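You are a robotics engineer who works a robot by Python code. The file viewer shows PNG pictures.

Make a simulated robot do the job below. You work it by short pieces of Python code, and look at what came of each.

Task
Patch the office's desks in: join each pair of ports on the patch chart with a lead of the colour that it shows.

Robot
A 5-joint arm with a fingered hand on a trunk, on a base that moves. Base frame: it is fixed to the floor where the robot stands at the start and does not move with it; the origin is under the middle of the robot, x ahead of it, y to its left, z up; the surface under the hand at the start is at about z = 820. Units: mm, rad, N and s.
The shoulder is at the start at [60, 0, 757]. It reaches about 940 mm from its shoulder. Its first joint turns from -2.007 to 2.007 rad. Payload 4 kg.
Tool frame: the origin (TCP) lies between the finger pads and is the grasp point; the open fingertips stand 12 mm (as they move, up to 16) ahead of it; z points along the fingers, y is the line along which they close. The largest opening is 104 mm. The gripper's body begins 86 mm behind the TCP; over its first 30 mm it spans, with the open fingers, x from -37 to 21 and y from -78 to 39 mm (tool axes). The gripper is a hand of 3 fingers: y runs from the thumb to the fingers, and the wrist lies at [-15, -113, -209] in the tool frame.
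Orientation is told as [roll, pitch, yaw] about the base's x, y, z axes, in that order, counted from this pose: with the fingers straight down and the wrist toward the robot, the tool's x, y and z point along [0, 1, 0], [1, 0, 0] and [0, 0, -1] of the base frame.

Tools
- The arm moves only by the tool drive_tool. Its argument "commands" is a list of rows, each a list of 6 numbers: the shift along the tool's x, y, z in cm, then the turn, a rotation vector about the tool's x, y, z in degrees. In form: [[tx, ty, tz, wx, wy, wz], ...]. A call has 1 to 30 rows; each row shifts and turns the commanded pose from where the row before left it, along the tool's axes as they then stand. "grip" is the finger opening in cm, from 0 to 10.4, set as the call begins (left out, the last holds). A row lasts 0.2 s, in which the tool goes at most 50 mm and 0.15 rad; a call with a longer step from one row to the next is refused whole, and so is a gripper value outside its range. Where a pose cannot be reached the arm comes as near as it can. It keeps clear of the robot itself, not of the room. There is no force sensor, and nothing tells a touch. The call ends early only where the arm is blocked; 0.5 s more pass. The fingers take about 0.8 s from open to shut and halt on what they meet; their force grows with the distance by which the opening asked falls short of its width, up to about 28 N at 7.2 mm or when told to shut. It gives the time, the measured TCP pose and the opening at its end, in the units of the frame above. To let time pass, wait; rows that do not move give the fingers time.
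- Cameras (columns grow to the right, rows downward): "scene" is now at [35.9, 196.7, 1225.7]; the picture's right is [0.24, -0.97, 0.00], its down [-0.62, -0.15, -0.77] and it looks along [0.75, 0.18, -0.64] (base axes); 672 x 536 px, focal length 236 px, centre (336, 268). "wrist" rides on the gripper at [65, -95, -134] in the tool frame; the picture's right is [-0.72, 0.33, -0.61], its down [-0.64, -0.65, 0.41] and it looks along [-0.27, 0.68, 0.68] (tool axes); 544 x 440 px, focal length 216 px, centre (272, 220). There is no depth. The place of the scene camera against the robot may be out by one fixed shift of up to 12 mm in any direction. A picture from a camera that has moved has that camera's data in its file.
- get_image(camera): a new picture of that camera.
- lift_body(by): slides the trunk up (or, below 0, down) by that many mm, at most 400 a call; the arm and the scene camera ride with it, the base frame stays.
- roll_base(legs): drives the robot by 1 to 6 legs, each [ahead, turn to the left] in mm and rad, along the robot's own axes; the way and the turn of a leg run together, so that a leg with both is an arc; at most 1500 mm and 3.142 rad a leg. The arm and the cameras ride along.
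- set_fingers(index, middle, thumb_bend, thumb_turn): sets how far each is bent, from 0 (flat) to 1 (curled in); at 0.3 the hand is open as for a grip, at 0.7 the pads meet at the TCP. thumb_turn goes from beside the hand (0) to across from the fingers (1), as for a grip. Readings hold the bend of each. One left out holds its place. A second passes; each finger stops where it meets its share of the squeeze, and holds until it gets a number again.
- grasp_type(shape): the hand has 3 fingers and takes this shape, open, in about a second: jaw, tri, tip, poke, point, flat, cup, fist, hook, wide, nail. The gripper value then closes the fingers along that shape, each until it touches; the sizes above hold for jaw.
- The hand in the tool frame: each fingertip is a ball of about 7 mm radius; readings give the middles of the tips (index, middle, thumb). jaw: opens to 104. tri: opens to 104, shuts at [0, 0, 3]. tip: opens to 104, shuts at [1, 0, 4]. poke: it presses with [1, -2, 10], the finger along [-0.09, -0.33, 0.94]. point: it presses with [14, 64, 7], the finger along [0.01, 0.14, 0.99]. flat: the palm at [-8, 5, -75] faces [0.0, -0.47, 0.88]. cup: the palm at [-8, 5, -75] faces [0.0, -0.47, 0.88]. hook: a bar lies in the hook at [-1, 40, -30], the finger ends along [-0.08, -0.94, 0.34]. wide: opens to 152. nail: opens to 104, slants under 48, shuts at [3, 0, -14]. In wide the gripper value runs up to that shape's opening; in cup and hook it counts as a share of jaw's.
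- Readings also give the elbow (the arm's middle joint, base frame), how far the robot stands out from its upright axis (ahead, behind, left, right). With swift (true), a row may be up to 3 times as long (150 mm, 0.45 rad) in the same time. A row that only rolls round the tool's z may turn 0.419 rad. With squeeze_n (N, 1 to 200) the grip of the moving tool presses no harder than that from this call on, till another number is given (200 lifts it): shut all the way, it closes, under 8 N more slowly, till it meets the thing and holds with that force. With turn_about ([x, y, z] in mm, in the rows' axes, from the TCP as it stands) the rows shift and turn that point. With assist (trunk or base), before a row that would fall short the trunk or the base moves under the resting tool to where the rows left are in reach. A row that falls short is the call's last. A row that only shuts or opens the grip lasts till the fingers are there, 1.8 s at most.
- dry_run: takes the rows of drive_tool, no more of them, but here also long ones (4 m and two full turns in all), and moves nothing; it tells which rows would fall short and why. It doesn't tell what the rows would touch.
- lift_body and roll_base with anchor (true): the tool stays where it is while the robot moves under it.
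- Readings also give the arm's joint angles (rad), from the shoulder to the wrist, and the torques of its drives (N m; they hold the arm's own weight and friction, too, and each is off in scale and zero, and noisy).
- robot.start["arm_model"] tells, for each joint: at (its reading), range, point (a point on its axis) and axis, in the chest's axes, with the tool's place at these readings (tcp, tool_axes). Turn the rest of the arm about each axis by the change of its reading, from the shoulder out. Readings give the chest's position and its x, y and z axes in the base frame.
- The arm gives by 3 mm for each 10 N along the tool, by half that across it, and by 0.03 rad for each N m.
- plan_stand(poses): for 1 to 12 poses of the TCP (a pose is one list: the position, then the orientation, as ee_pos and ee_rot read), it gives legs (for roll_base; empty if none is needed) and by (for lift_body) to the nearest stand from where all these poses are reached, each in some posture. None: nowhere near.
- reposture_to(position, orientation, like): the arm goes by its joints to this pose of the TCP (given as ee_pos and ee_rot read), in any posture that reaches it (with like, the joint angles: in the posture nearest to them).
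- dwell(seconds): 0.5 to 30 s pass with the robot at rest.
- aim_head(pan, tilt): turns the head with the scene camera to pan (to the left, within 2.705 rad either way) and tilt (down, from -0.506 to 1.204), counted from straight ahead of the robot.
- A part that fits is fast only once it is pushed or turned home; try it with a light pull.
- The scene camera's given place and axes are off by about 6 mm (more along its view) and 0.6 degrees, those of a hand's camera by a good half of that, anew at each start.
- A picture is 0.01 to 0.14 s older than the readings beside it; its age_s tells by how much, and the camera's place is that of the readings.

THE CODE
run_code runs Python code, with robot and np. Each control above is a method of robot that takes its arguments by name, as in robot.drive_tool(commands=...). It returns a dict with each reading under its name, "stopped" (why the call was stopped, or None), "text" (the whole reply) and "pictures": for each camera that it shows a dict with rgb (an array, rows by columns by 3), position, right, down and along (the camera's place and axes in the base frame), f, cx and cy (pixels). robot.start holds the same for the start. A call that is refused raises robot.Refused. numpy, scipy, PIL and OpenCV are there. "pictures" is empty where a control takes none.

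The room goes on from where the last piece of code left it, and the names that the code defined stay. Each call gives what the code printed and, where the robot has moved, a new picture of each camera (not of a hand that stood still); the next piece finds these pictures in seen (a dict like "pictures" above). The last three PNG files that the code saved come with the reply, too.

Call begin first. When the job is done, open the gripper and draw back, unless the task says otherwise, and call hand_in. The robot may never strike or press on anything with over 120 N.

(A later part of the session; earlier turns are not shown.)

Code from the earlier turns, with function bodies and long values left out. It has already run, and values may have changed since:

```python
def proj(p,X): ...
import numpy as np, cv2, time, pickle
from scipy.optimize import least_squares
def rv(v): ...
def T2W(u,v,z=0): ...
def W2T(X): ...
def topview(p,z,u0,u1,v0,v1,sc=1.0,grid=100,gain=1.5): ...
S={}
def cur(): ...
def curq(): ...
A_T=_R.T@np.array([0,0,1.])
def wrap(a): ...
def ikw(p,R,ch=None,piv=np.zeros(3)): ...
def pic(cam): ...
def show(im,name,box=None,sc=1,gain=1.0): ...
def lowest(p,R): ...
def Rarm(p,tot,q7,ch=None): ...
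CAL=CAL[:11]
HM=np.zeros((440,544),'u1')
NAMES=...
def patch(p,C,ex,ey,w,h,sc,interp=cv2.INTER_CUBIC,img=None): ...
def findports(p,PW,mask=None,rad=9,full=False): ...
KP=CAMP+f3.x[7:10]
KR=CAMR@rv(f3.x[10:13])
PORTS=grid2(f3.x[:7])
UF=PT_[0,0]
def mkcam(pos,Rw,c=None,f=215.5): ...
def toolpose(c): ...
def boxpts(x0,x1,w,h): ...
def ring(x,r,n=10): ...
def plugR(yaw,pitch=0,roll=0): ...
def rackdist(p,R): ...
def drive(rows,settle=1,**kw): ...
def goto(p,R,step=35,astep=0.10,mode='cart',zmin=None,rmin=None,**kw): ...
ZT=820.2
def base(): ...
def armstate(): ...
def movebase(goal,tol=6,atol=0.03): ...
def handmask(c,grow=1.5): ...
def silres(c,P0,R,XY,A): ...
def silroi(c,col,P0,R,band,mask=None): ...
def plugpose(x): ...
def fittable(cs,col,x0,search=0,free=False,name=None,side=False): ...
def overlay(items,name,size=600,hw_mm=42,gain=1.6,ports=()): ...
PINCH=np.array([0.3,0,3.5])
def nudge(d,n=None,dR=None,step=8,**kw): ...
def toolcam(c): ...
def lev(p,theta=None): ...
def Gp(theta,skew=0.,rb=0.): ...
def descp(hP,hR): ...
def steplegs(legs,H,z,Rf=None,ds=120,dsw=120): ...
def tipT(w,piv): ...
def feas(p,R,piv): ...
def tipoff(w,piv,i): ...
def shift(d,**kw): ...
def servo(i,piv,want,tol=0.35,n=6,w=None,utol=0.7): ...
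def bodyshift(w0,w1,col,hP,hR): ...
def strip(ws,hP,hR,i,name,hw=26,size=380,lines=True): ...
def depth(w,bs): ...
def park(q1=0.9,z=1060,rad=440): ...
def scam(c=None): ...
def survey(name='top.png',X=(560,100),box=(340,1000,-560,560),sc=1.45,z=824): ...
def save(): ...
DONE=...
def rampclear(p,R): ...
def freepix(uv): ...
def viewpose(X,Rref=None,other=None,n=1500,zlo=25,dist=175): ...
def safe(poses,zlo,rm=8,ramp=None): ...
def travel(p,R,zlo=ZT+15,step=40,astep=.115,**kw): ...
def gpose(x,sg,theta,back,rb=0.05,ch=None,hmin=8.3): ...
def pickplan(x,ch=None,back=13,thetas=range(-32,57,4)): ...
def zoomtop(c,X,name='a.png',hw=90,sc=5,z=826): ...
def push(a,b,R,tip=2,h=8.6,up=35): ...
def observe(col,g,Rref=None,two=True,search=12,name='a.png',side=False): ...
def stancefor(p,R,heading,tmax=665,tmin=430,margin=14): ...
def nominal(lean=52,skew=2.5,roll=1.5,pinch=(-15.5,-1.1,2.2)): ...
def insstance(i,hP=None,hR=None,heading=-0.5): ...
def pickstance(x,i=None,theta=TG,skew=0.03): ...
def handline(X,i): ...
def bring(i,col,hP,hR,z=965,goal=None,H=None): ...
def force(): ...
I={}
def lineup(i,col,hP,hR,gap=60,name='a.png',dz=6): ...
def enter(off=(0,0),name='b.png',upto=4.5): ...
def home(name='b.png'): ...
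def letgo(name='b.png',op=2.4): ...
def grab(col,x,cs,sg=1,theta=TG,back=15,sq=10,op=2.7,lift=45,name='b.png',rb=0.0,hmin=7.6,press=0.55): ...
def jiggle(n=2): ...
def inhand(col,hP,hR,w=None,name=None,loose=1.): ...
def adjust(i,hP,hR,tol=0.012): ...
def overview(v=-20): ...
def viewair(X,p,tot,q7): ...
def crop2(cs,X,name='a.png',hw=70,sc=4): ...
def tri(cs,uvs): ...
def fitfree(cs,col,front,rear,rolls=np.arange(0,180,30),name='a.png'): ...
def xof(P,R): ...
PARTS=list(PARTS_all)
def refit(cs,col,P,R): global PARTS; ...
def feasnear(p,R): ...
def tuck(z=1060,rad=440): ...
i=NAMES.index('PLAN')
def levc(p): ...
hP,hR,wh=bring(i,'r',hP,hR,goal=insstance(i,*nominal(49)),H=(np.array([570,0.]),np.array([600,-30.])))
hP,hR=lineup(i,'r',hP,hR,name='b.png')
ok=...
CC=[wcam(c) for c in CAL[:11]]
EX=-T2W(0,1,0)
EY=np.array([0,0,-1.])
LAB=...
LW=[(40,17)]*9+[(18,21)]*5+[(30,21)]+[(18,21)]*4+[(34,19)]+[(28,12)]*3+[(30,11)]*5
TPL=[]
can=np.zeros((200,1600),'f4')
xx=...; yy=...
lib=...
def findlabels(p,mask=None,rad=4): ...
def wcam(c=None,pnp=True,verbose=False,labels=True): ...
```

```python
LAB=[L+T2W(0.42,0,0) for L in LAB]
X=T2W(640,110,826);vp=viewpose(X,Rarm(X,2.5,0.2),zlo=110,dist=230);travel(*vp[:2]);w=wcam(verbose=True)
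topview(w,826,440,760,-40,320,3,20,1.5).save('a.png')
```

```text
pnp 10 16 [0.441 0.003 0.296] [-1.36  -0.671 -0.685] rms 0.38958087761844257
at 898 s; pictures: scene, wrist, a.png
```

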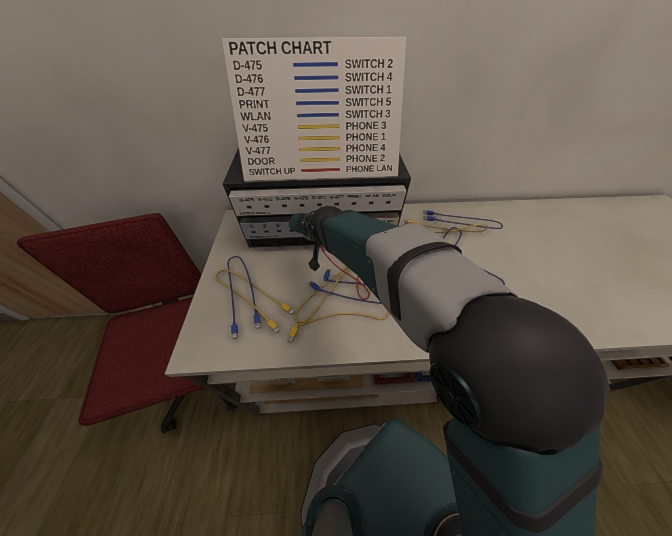

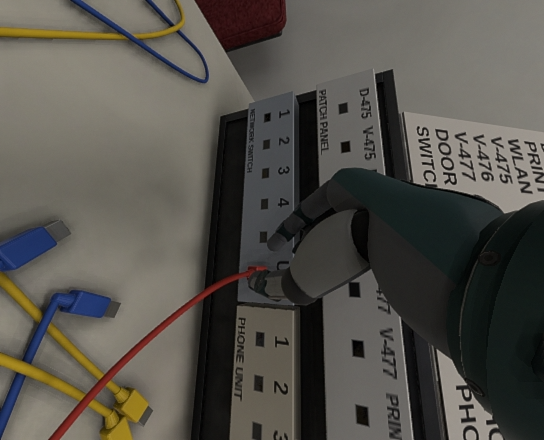

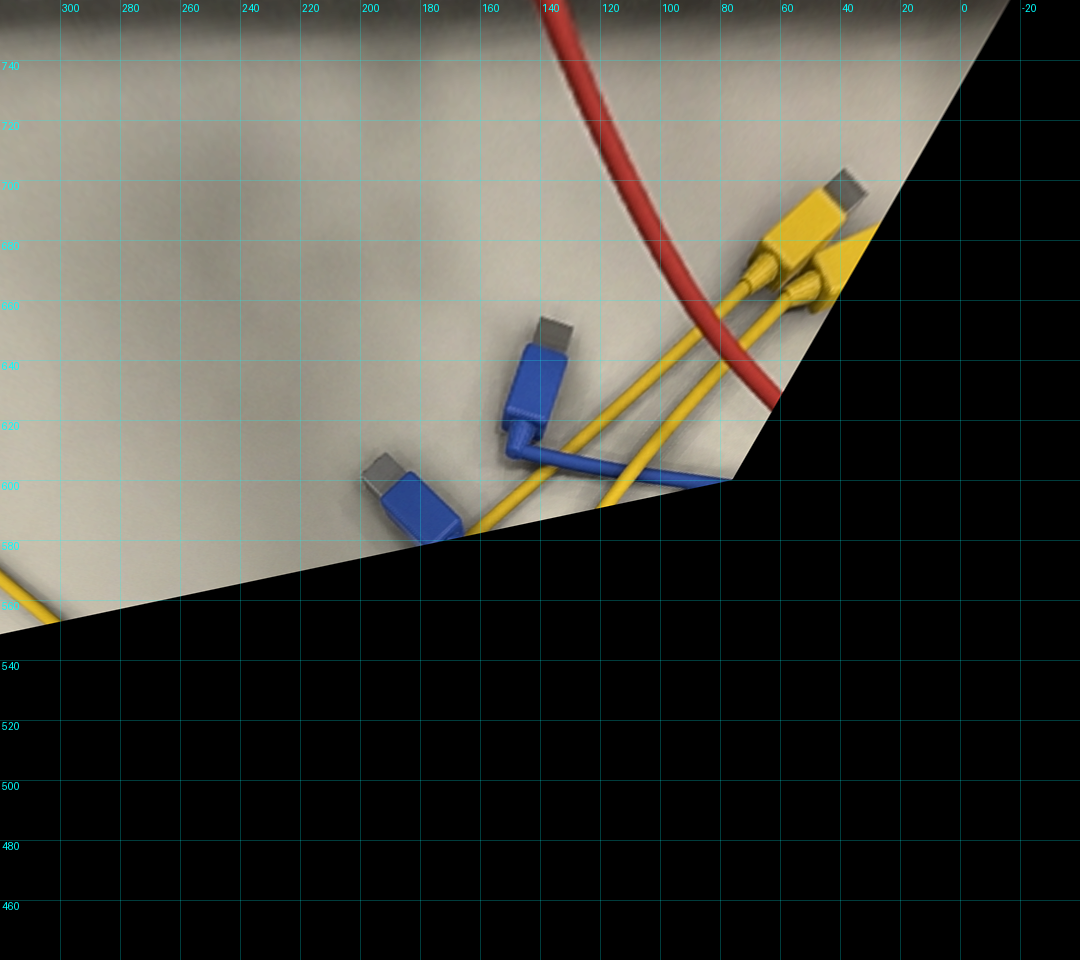

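```python
def fetch(port,col,g,theta=np.radians(52),search=12,back=16,**kw):
    i=NAMES.index(port);b=pickstance(np.r_[g,0,0,0][:6] if len(g)==3 else g,i,theta=theta);print('stand',b)
    if np.linalg.norm(b[:2]-base()[:2])>25 or abs(b[2]-base()[2])>.3: tuck();movebase(b)
    x,cs=observe(col,g,Rref=gpose(g,1,theta,15)[1],search=search)
    sk=gpose(x,1,theta,back,0.)[2]
    if abs(sk-0.01)>0.085:
        b=pickstance(x,i,theta=theta);print('skew',np.degrees(sk),'new stand',b);tuck();movebase(b)
        x,cs=observe(col,x,Rref=gpose(x,1,theta,15)[1],search=4)
    return x,cs
x,q=fittable(w,'b',[598,187,0.75],search=6);print(x,q)
x,cs=fetch('S5','b',x[:3])
```

```text
[596.918 187.981   0.774   0.      0.      0.   ] 0.09146583495643167
stand [-55.    174.627  -1.5  ]
plug [596.3 187.4] yaw 42.5 lift -0.0 pitch -11.3 roll -0.3 rms 0.11
skew 8.206176808186722 new stand [-40.    253.442  -1.5  ]
plug [596.4 187.4] yaw 42.3 lift -0.8 pitch -12.0 roll -3.9 rms 0.12
at 926 s; pictures: scene, wrist, a.png
```

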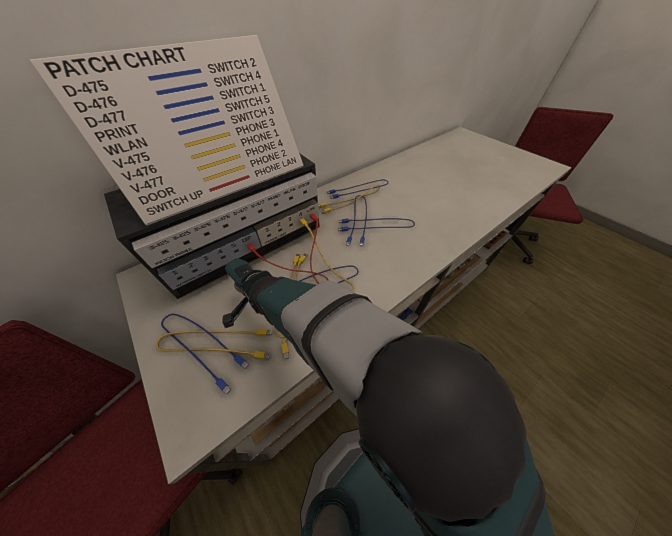

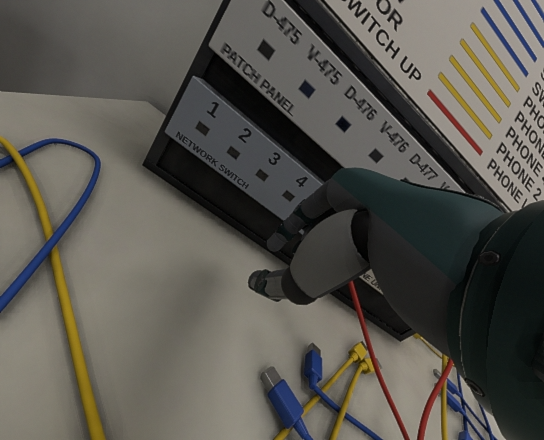

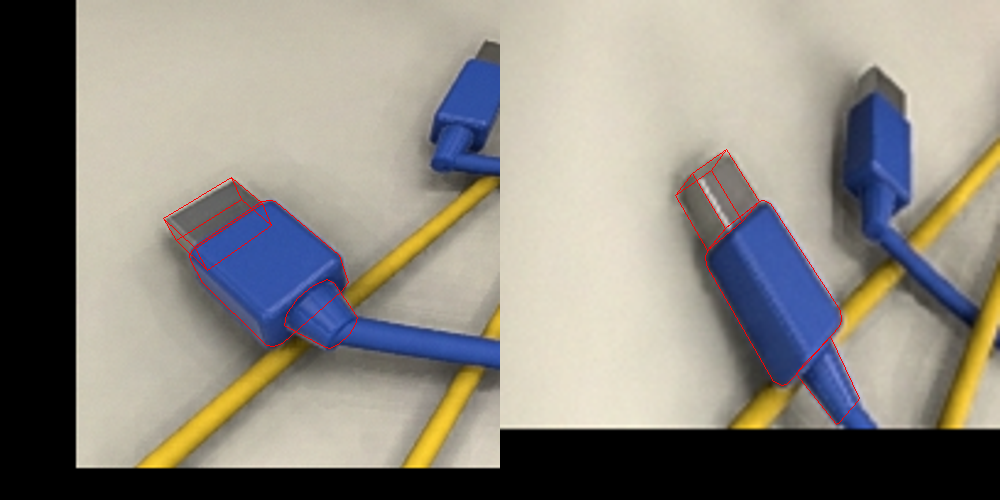

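```python
PARTS=[PARTS[0],PARTS[1],np.r_[ring(-30,2.4),ring(-37.5,2.4)]];PARTS_all=list(PARTS)
hP,hR=grab('b',x,cs,theta=np.radians(53),back=15,sq=10,name='c.png')
hP,hR,w=inhand('b',hP,hR)
i=NAMES.index('S5')
hP,hR,wh=bring(i,'b',hP,hR,goal=insstance(i,*nominal(50,0)))
hP,hR=lineup(i,'b',hP,hR,name='a.png')
```

```text
skew 2.5 q [-1.414  0.529  2.027 -0.381  0.917]
before closing: pinch [-15.87  -0.75   1.81] skew 2.3 roll -0.3 lean 52.6 wrist 0.37
opening 13.0 [[1.3, 12.5, 4.2], [0.7, -13.3, 2.3]]
in hand: pinch [-15.08   0.05   2.03] skew -0.6 roll 1.3 lean 51.9 rms 13 | prior pinch [-15.87   0.16   1.81] skew 1.6 roll -0.3 lean 52.6
legs [[0.0, -0.01], [-572.37, 0.0], [0.0, 1.26], [110.0, 0.0]]
base [ 29.62  795.907  -0.254] goal [ 30.    796.498  -0.25 ] wall 77 sim 36
in hand: pinch [-15.93  -0.77   1.81] skew -0.7 roll -0.2 lean 48.3 rms 23 | prior pinch [-15.88  -1.04   1.81] skew 1.6 roll -0.3 lean 52.6
stand: (array([0.528, 1.016, 0.87 , 0.247, 1.092]), np.float64(-0.016422337107410513)) True
in hand: pinch [-15.74  -0.66   1.51] skew 0.4 roll 0.9 lean 51.5 rms 18 | prior pinch [-15.88  -1.04   1.81] skew 1.6 roll -0.3 lean 52.6
in hand: pinch [-15.76  -0.66   1.59] skew 0.8 roll 1.0 lean 51.6 rms 18 | prior pinch [-15.88  -1.04   1.81] skew 1.6 roll -0.3 lean 52.6
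stand err 0.019 [0.527 0.995 0.942 0.139 1.1  ] True
at 974 s; pictures: scene, wrist, c.png, a.png
```

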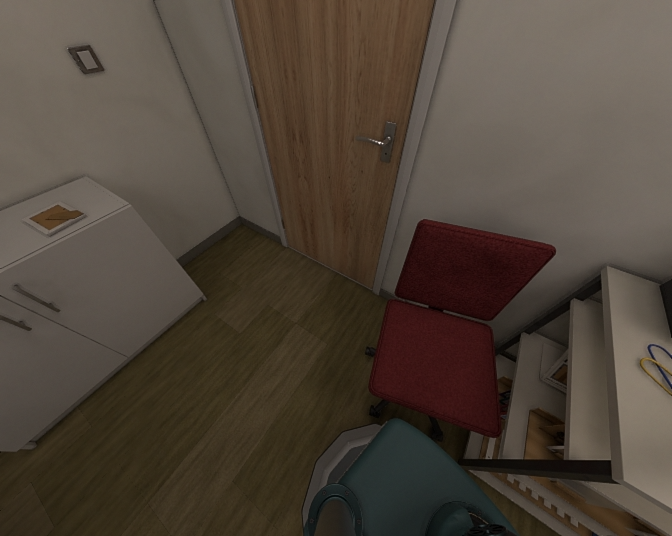

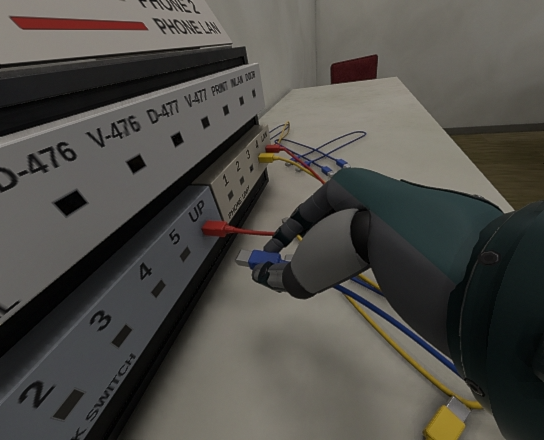

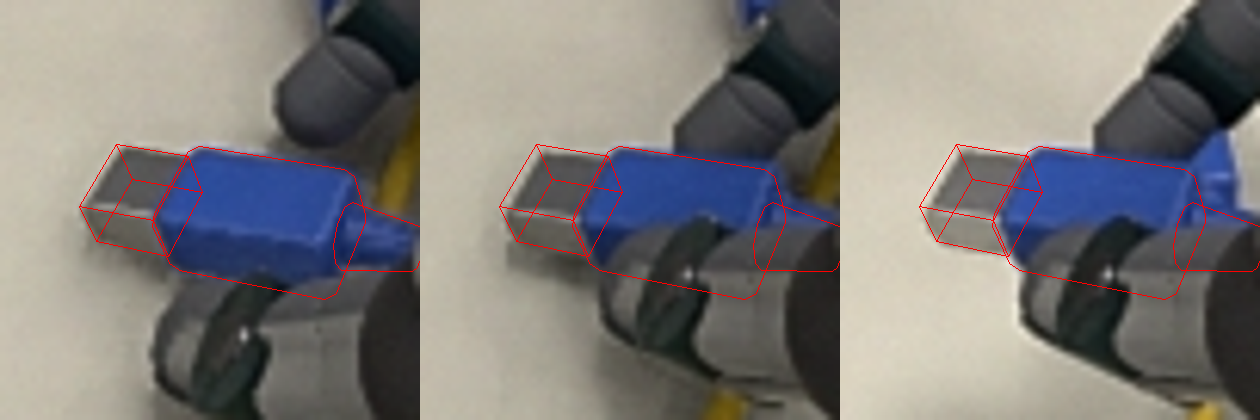

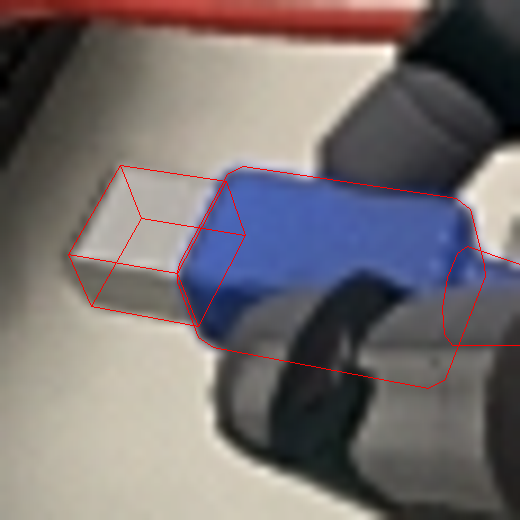

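```python
def finish():
    ok=enter(name='a.png')
    if ok:
        ok=home(None)
        if ok: letgo()
    print('done' if ok else 'NOT IN');return ok
finish()
```

```text
since the fit [-0.494 -1.763  2.397]
start [-3.432 -0.786  0.577] F -0.0 ports 23
  [-1.159  0.054  0.206] [ 0.12  -0.105  0.132] depth -1.3 F -0.2
  [ 0.183 -0.165  0.115] [ 0.089 -0.185  0.355] depth 0.1 F -0.5
  [ 1.517 -0.481 -0.709] [ 0.472 -0.015 -0.826] depth 1.1 F 0.0
  [2.163 0.004 0.186] [ 0.752  0.074 -1.073] depth 1.4 F 1.6
  [ 4.324  0.366 -0.171] [ 1.302  0.098 -0.952] depth 3.1 F 4.5
  [6.789 0.224 0.484] [ 1.452  0.453 -1.748] depth 5.4 F 4.8
  [8.023 0.36  0.362] [ 1.959  0.161 -1.7  ] depth 6.2 F 6.2
  [ 9.708 -0.335  0.771] [ 2.573  0.881 -5.565] depth 7.3 F 10.6
  [10.577 -0.513  0.959] [ 2.939  1.204 -6.427] depth 7.8 F 14.0
  [14.298 -0.234  0.517] [ 2.33   1.097 -6.399] depth 12.1 F 12.9
  [14.601 -0.184  0.639] [ 2.515  0.931 -6.347] depth 12.2 F 16.1
  [15.437 -0.322  1.097] [ 3.387  1.701 -6.605] depth 12.2 F 17.8
pulled with 3.8 N [13.107  0.354 -0.477]
gap to the panel 1.6
done
at 996 s; pictures: scene, wrist, a.png, b.png
```

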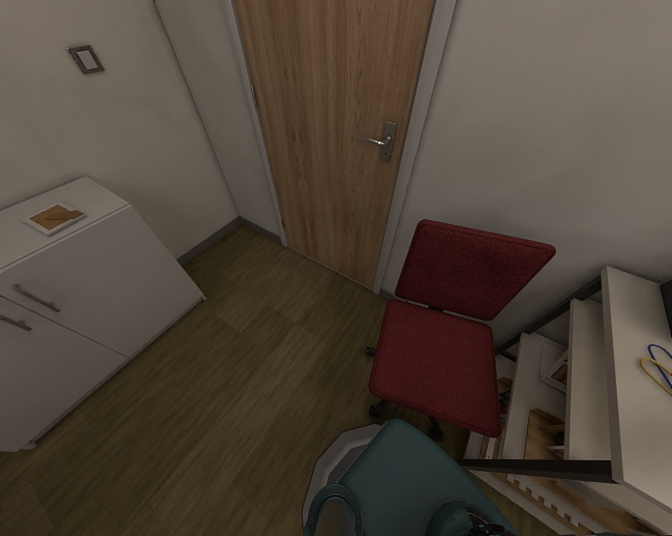

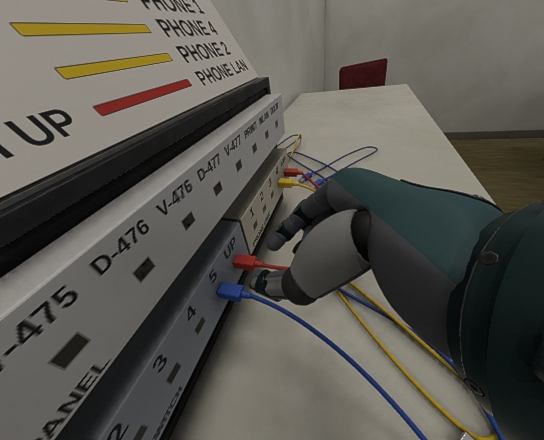

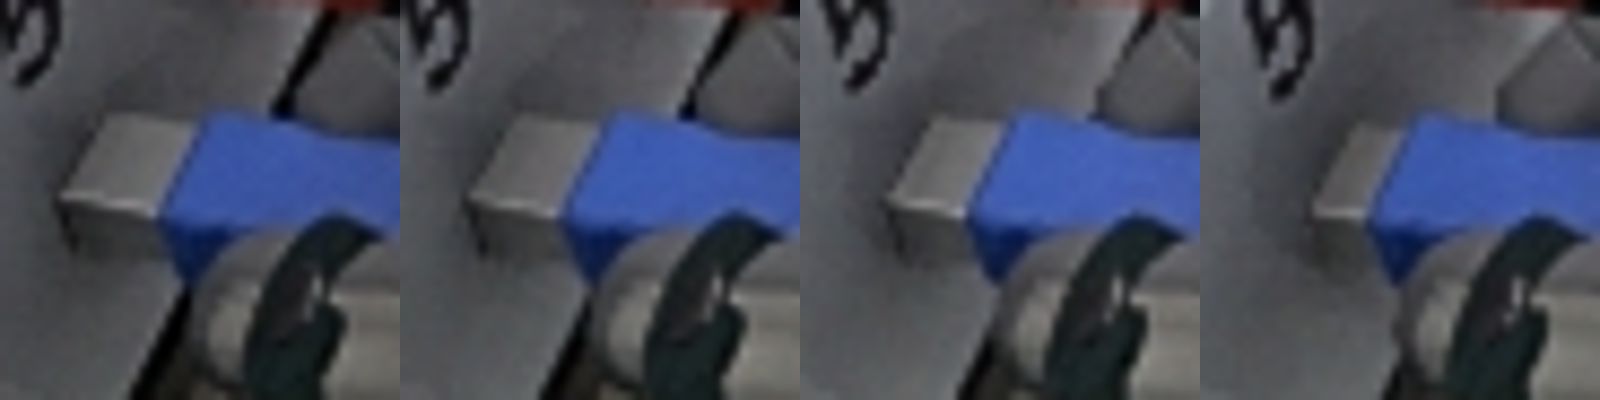

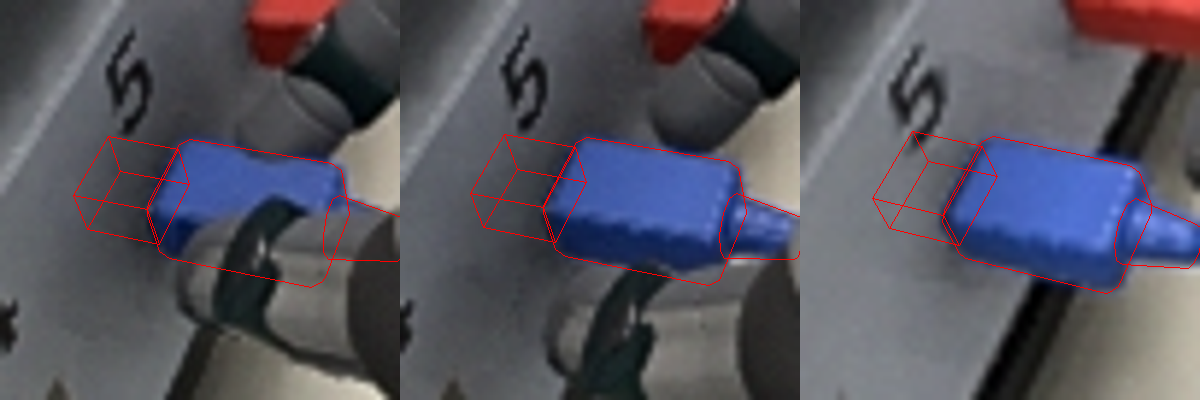

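```python
lib=r'''
def gapof(cs,i,col):
    "how far the body stands from the panel, from its outline"
    if isinstance(cs,dict): cs=[cs]
    R=plugR(0);rois=[silroi(c,col,PORTS[i],R,3,handmask(c)) for c in cs]
    f=least_squares(lambda y:np.r_[np.concatenate([silres(c,PORTS[i]+T2W(*y[:3]),R@rv(y[3:]),*roi) for c,roi in zip(cs,rois)]),y[1:3]/.15,y[3:]/.02],np.zeros(6),x_scale=[1,1,1,.05,.05,.05],loss='soft_l1',f_scale=.25,max_nfev=25)
    return -f.x[0]
'''
open('lib12.py','a').write(lib);exec(lib)
lib=open('lib11.py').read()
old=lib[lib.index("    P,R,q,cv=fitfaces(w2,col,PORTS[i]"):lib.index("    overlay([(w,PORTS[i],plugR(0)) for w in(wp,w1,w2)]")]
lib=lib.replace(old,"    print('gap to the panel %.1f %.1f'%(gapof(w1,i,col),gapof(w2,i,col)))\n").replace("size=400,hw_mm=30,gain=1.8);DONE","size=300,hw_mm=30,gain=1.8);DONE").replace("lines=False,hw=20,size=400","lines=False,hw=20,size=300")
open('lib11.py','w').write(lib);exec(lib)
print(gapof(wcam(),i,'b'))
c=overview(60)
```

```text
-0.15113933959168427
at 1014 s; pictures: scene, wrist, top.png
```

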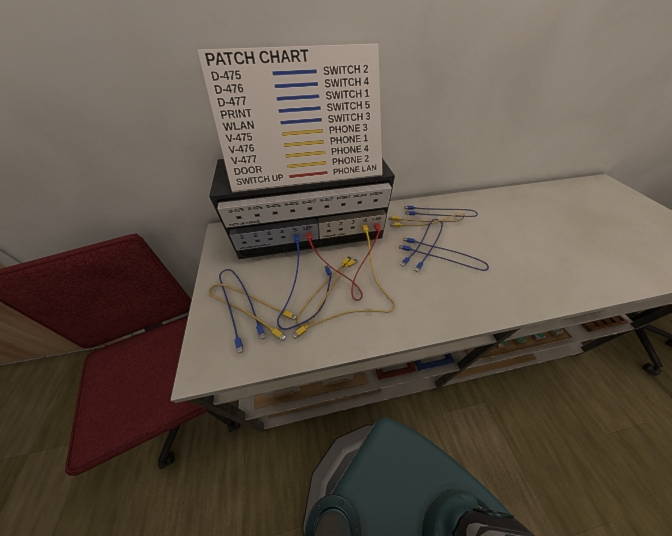

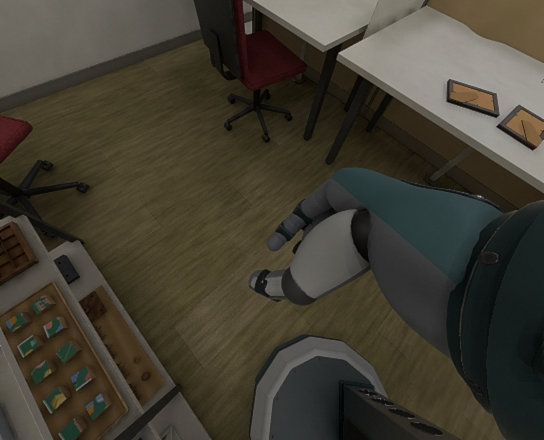

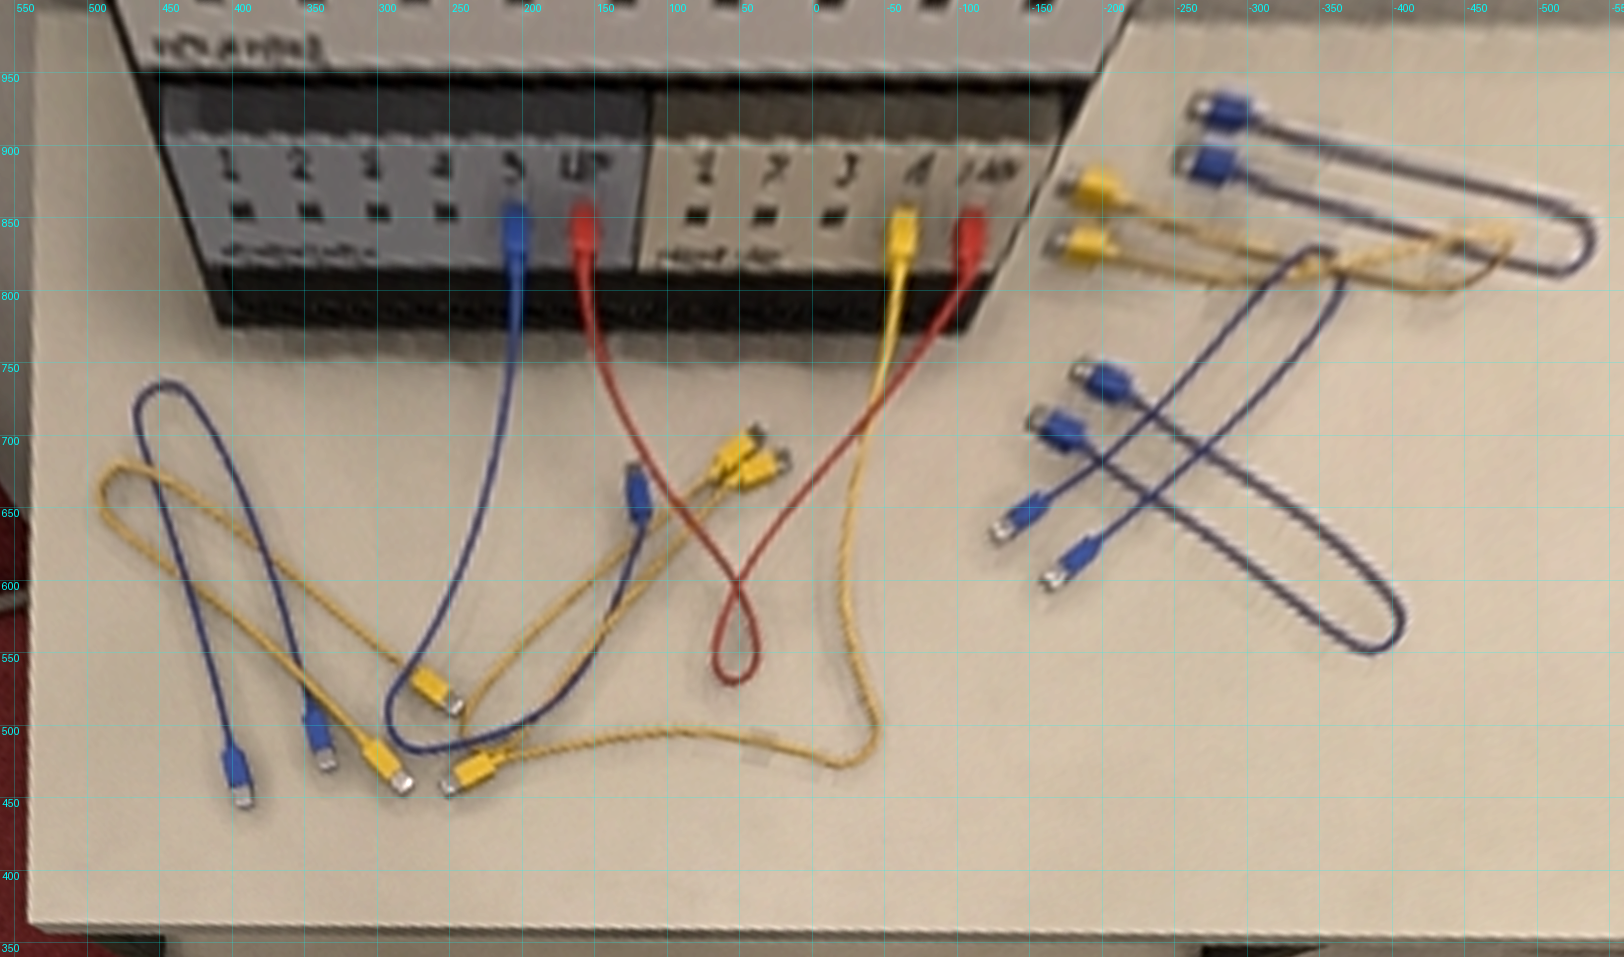

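```python
lib=r'''
PLUGPTS=np.r_[boxpts(-26,0,15,12),boxpts(0,12,12,8),[[-36,0,3],[-36,0,-3]]]
def placeplan(hP,hR,u,v,yaw,ch=None,wy=3.,q7ref=None):
    best=None;X=T2W(u,v,ZT+12);q7ref=curq()[4] if q7ref is None else q7ref
    for tot in np.arange(1.7,3.8,.05):
        for q7 in np.arange(-2.9,2.91,.05):
            R=Rarm(X,tot,q7,ch) if q7==-2.9 else Rb@rv(A_T*(q7+2.9))
            if q7==-2.9: Rb=R
            Rp=R@hR;n=W2T(Rp[:,0]);ey=abs(wrap(np.arctan2(n[1],n[0])-yaw));pitch=np.arcsin(n[2]);rl=np.arcsin(np.clip(abs(Rp[2,1])/np.cos(pitch),0,1))
            if ey>.5 or rl>.7 or abs(pitch)>.7 or abs(Rp[2,2])<.6: continue
            zp=((hP+PLUGPTS@hR.T)@R.T)[:,2].min();zh=lowest(np.zeros(3),R)[0];drop=max(0,zp-zh+1.5)
            cost=wy*ey+rl**2*2+abs(pitch)*(.9 if pitch>0 else .5)+drop/25+abs(q7-q7ref)*.03
            if best and cost>best[0]: continue
            Rr=R
            for _ in range(3): p=X-Rr@hP;p[2]=ZT+1+drop-zp;Rr=Rarm(p,tot,q7,ch)
            if not ikw(p,Rr,ch)[1] or not ikw(p+[0,0,60],Rr,ch)[1] or rackdist(p,Rr)[0]<10: continue
            cost+=max(0,5-rampclear(p,Rr))/60
            if best and cost>best[0]: continue
            best=(cost,p,Rr,dict(yaw=round(np.degrees(np.arctan2(n[1],n[0]))),pitch=round(np.degrees(pitch)),roll=round(np.degrees(rl)),drop=round(drop,1),tot=round(tot,2),q7=round(q7,2)))
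    if best is None: raise ValueError('no way to lay it down')
    return best
def place(hP,hR,u,v,yaw,via=(),z=900,lead=40,op=2.8,**kw):
    _,p,R,info=placeplan(hP,hR,u,v,yaw,**kw);print('lay down',info);t0,s0=armstate()
    pts=[np.r_[W2T(cur()[0])[:2],max(z,cur()[0][2])]]+[np.r_[a[:2],a[2] if len(a)>2 else z] for a in via]
    e=W2T(p);pts.append(np.array([e[0]-lead*np.cos(yaw),e[1]-lead*np.sin(yaw),max(e[2]+25,ZT+45)]))
    L=np.r_[0,np.cumsum([np.linalg.norm(a-b)+1 for a,b in zip(pts[:-1],pts[1:])])];L/=L[-1]
    for a,t in zip(pts,L):
        P=T2W(*a);Rr=Rarm(P,t0+(info['tot']-t0)*t,s0+(info['q7']-s0)*t)
        goto(P,Rr,step=25,astep=.1,settle=0,zmin=min(ZT+3,lowest(*cur())[0]-1),rmin=5)
    goto(p+[0,0,8],R,step=10);w=wcam();nudge(p-w['tp'],step=4);drive([[0]*6]*2,grip=op,squeeze_n=200);nudge([0,0,45],step=12)
'''
open('lib12.py','a').write(lib);exec(lib)
g=np.array([677,25,np.radians(-65),0,0,0]);print(pickplan(g),base())
X=T2W(680,40,826);vp=viewpose(X,Rarm(X,2.7,0.0),zlo=70,dist=210);travel(*vp[:2]);w=wcam()
zoomtop(w,(665,60),hw=90,sc=5)
```

```text
(np.float64(0.49179071687935927), -1, np.float64(-0.3490658503988659), np.float64(0.0041873417021154324)) [-10.331  65.524  -0.905]
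at 1020 s; pictures: scene, wrist, a.png
```

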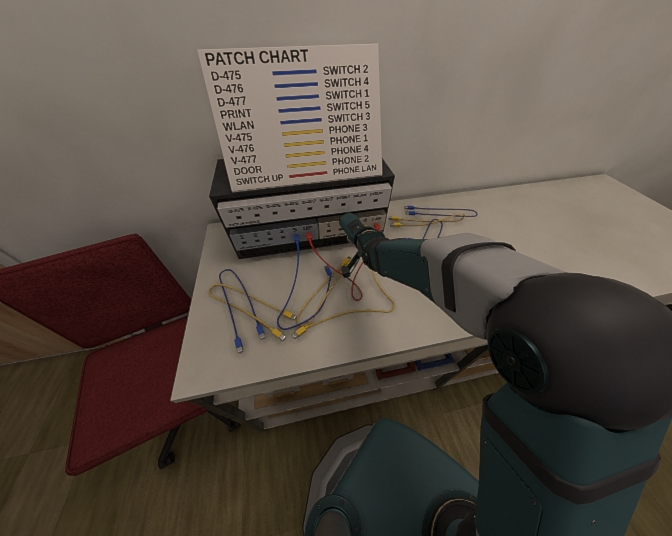

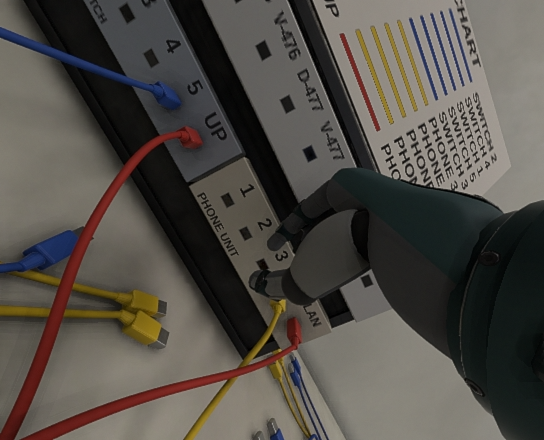

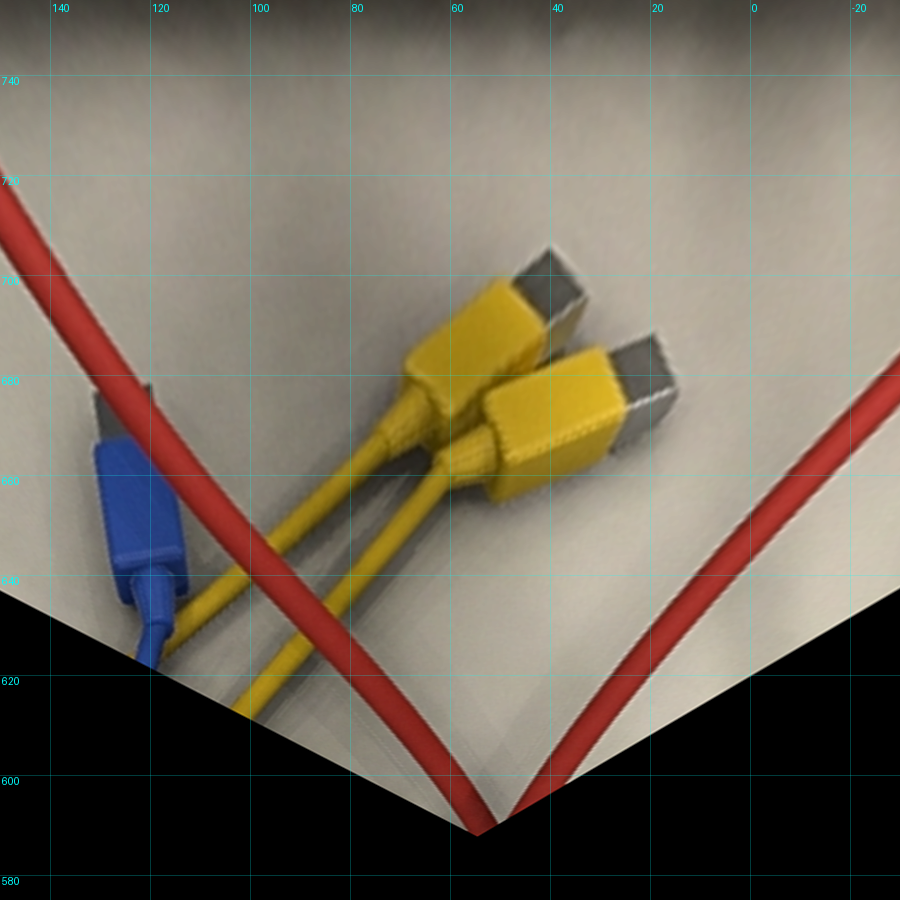

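```python
lib=r'''
def take(col,x,plan=None,slide=0,back=13,op=2.6,sq=10,lift=45,name='b.png',cs=None):
    "a grip for carrying only"
    plan=plan or pickplan(x,back=back);_,sg,th,sk=plan;print('take sg %d lean %.0f skew %.0f'%(sg,np.degrees(th),np.degrees(sk)))
    drive([[0]*6],grip=op,squeeze_n=200,settle=0)
    gp,R,sk=gpose(x,sg,th,back,0.,hmin=8.4);P0,Rp=plugpose(x);n=Rp[:,0]*[1,1,0];s0=gp+n*slide
    travel(s0+[0,0,30],R);w=wcam();t6=S['joint torques'][5];nudge(s0+[0,0,8]-w['tp'],step=8);w=wcam();t6=min(t6,S['joint torques'][5])
    nudge(s0+[0,0,1.2]-w['tp'],step=4);w=wcam()
    if slide: nudge(gp+[0,0,1.2]-w['tp'],step=5);w=wcam()
    e=gp-w['tp']
    if S['joint torques'][5]-t6<.3 and (abs(e[2])>.6 or np.abs(e[:2]).max()>1.5): nudge(e*.8,step=4);w=wcam()
    hP=w['tR'].T@(P0-w['tp']);hR=w['tR'].T@Rp;print('off',w['tp']-gp,'wrist',round(S['joint torques'][5]-t6,2))
    drive([[0]*6]*2,grip=1.3);nudge([0,0,3],step=3,settle=0);drive([[0]*6]*2,grip=0,squeeze_n=sq);w1=wcam(pnp=False);print('opening',S['opening'])
    nudge([0,0,lift],step=10);w2=wcam(pnp=False);print('opening',S['opening'])
    Rb=hR@rv([0,0,0.6*sk]);hP=hP+back*(Rb[:,0]-hR[:,0]);hR=Rb
    if name: overlay([(toolcam(c),hP,hR) for c in(w,w1,w2)],name,size=350,hw_mm=40)
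    return hP,hR
'''
open('lib12.py','a').write(lib);exec(lib)
x,q=fittable(w,'y',[673,28,np.radians(-68)]);print(x,q)
hP,hR=take('y',x,slide=38,back=11,op=2.4,lift=35)
```

```text
[674.562  29.759  -1.204   0.      0.      0.   ] 0.2722564958289272
take sg -1 lean -16 skew -0
off [-0.553 -2.272  0.901] wrist 0.45
opening 14.0
opening 13.3
at 1030 s; pictures: scene, wrist, b.png
```

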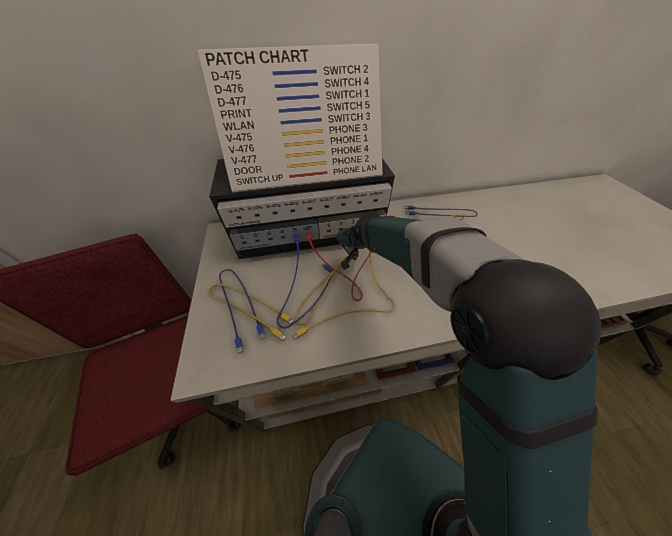

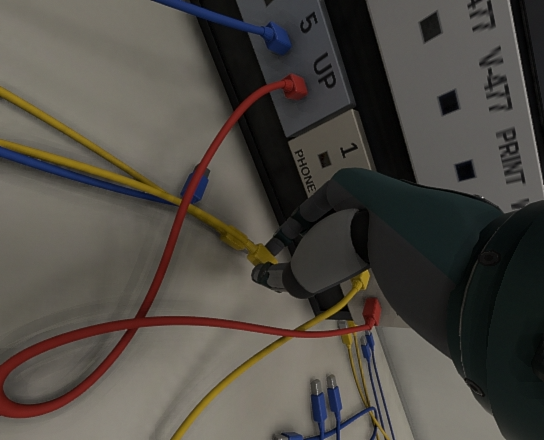

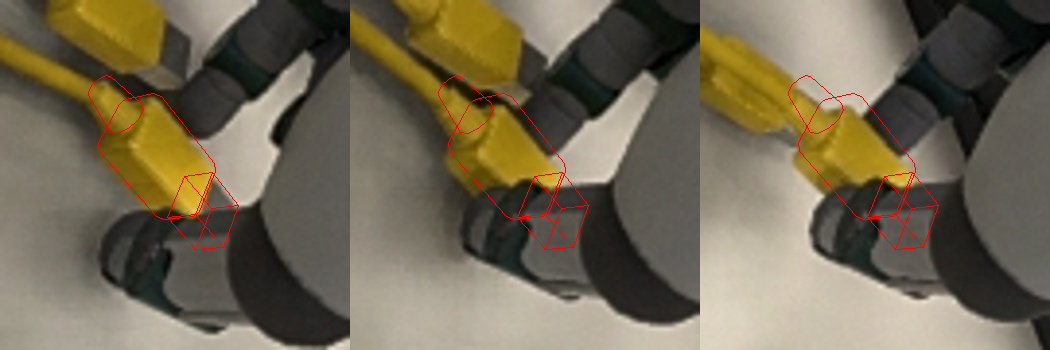

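```python
t0=time.time()
place(hP,hR,560,-120,0.05,via=[(650,10,905),(590,-70,900),(510,-120,880)],z=890)
print(time.time()-t0)
park(0.9);c=survey()
```

```text
lay down {'yaw': 2, 'pitch': -38, 'roll': 32, 'drop': 0, 'tot': np.float64(3.6), 'q7': np.float64(-1.95)}
29.785239934921265
at 1050 s; pictures: scene, wrist, top.png
```

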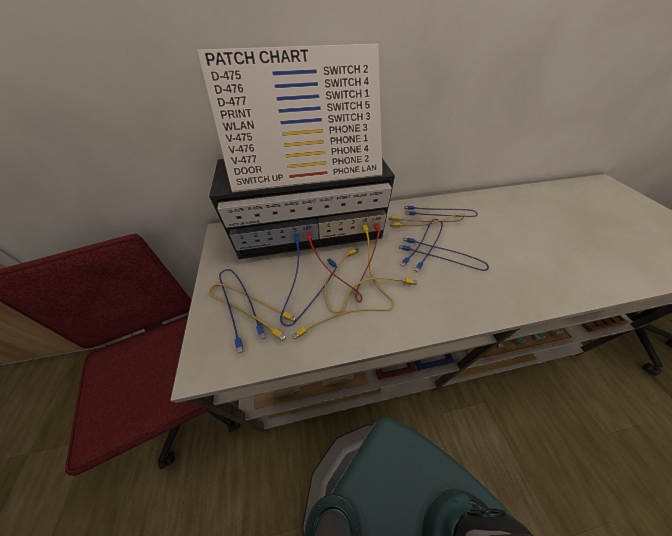

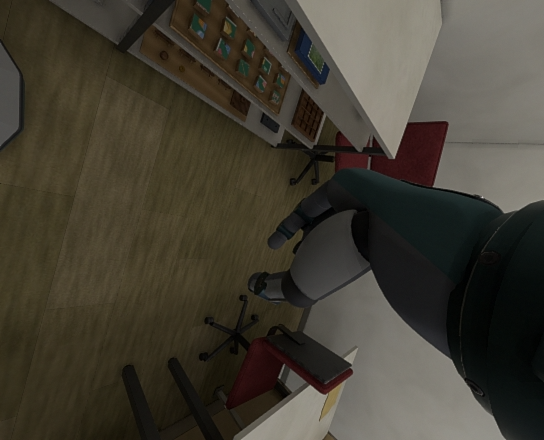

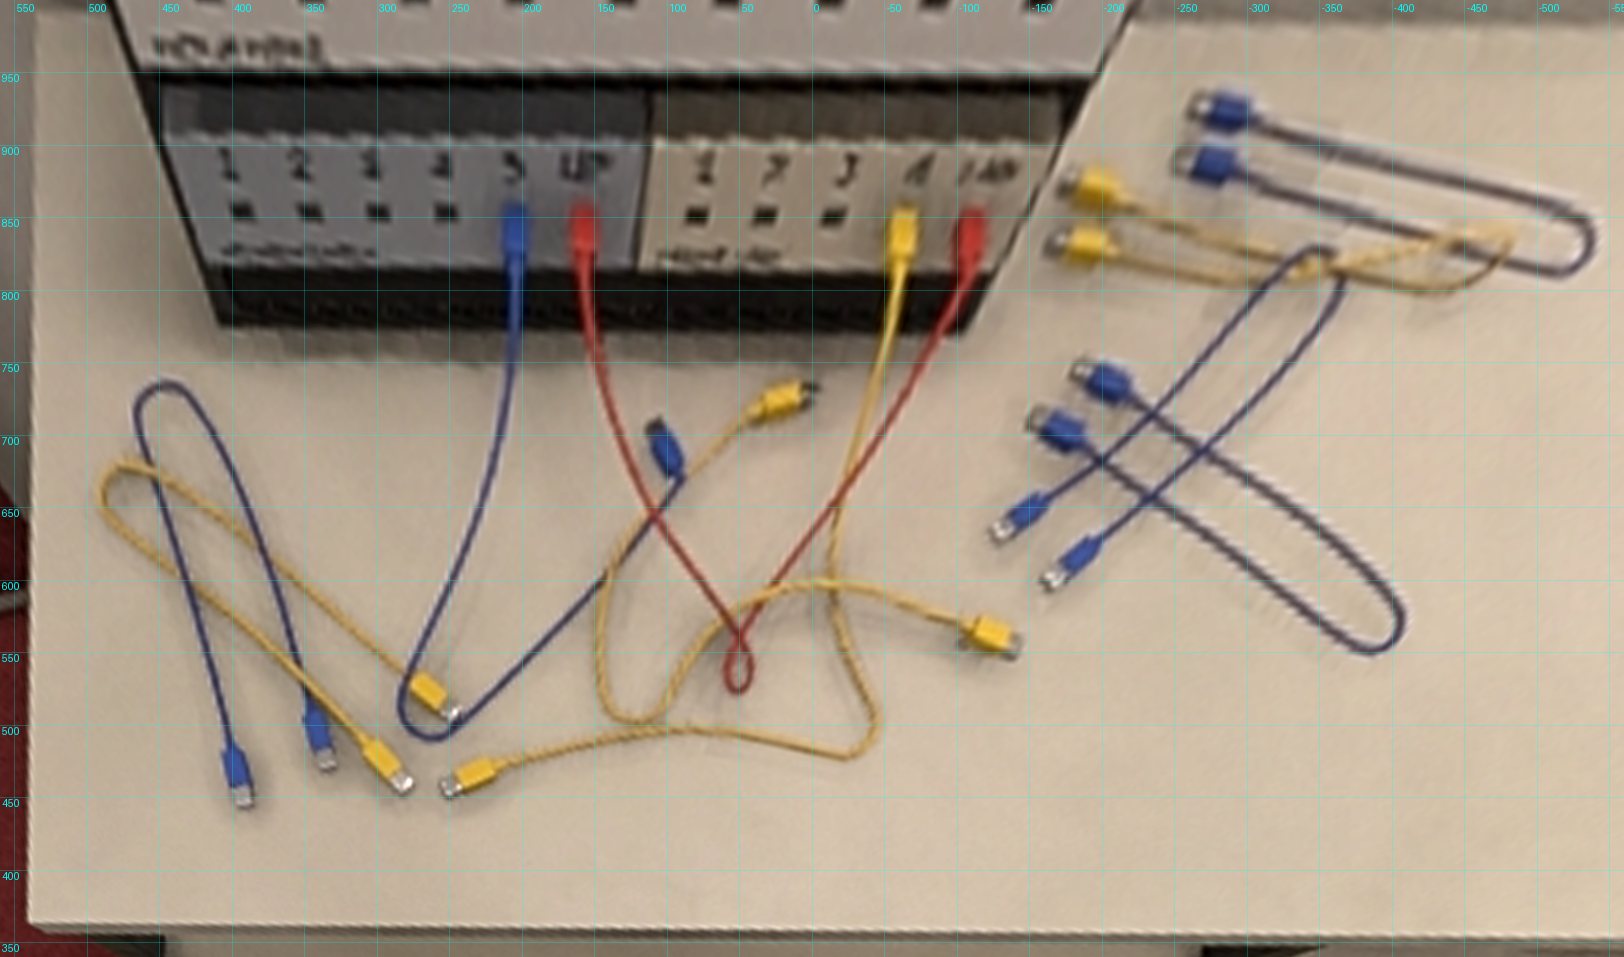

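```python
X=T2W(550,190,823);vp=viewpose(X,Rarm(X,2.5,-0.3),zlo=40,dist=190);travel(*vp[:2]);w=wcam()
zoomtop(w,(560,180),hw=110,sc=4,z=823)
```

```text
at 1056 s; pictures: scene, wrist, a.png
```

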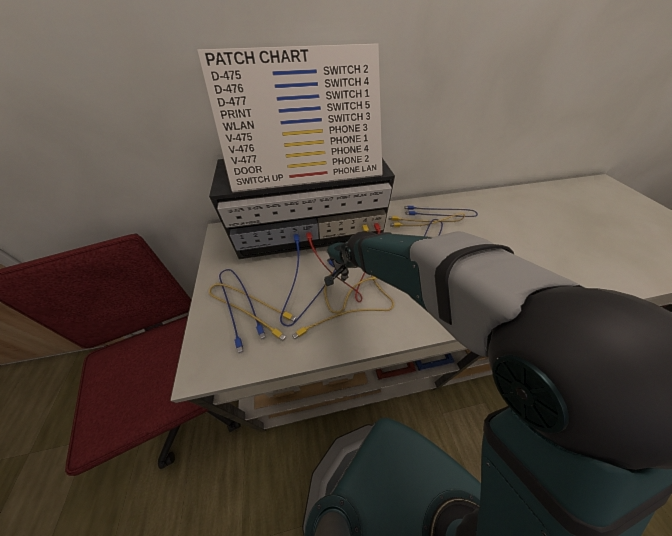

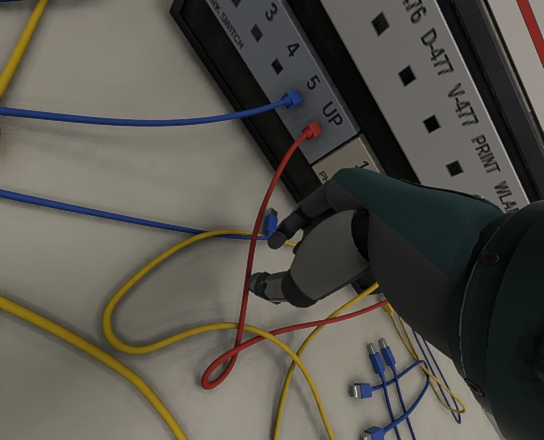

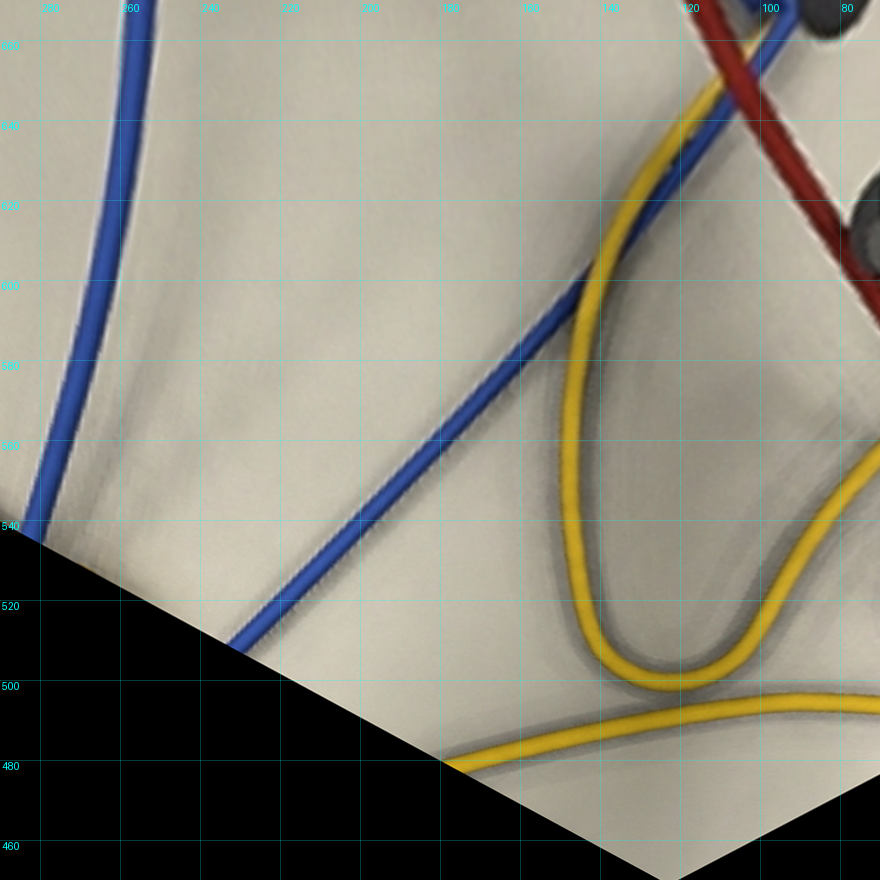

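```python
lib=r'''
def takecord(u,v,yaw,h=7.6,op=1.8,press=.6,lift=12,sq=200):
    x=np.array([u,v,yaw,0,0,0.]);_,sg,th,sk=pickplan(x,back=0);print('cord: lean %.0f skew %.0f'%(np.degrees(th),np.degrees(sk)))
    drive([[0]*6],grip=op,squeeze_n=200,settle=0);gp,R,sk=gpose(x,sg,th,0,0.,hmin=h)
    travel(gp+[0,0,30],R);w=wcam();t6=S['joint torques'][5];nudge(gp+[0,0,8]-w['tp'],step=8);w=wcam();t6=min(t6,S['joint torques'][5]);nudge(gp+[0,0,1.5]-w['tp'],step=4);w=wcam()
    for k in range(4):
        if S['joint torques'][5]-t6>press*.6 or (h>9 and abs(w['tp'][2]-gp[2])<.8): break
        nudge([0,0,-1.2],step=4);w=wcam()
    print('pinch height',(w['tp']+w['tR']@PINCH)[2]-ZT,round(S['joint torques'][5]-t6,2))
    drive([[0]*6]*3,grip=0,squeeze_n=sq);w1=wcam(pnp=False);print(S['opening']);nudge([0,0,lift],step=4);w2=wcam(pnp=False);print(S['opening'])
    show(np.hstack([show(c,None,(200,200,330,330),3,1.6) for c in(w,w1,w2)]),'b.png')
'''
open('lib12.py','a').write(lib);exec(lib)
takecord(560,180,np.radians(-45),lift=20)
```

```text
cord: lean -24 skew -0
goto off by [ 6.36  -0.23   3.381] 0.015
pinch height 8.187364733468257 0.04
9.1
3.7
at 1069 s; pictures: scene, wrist, b.png
```

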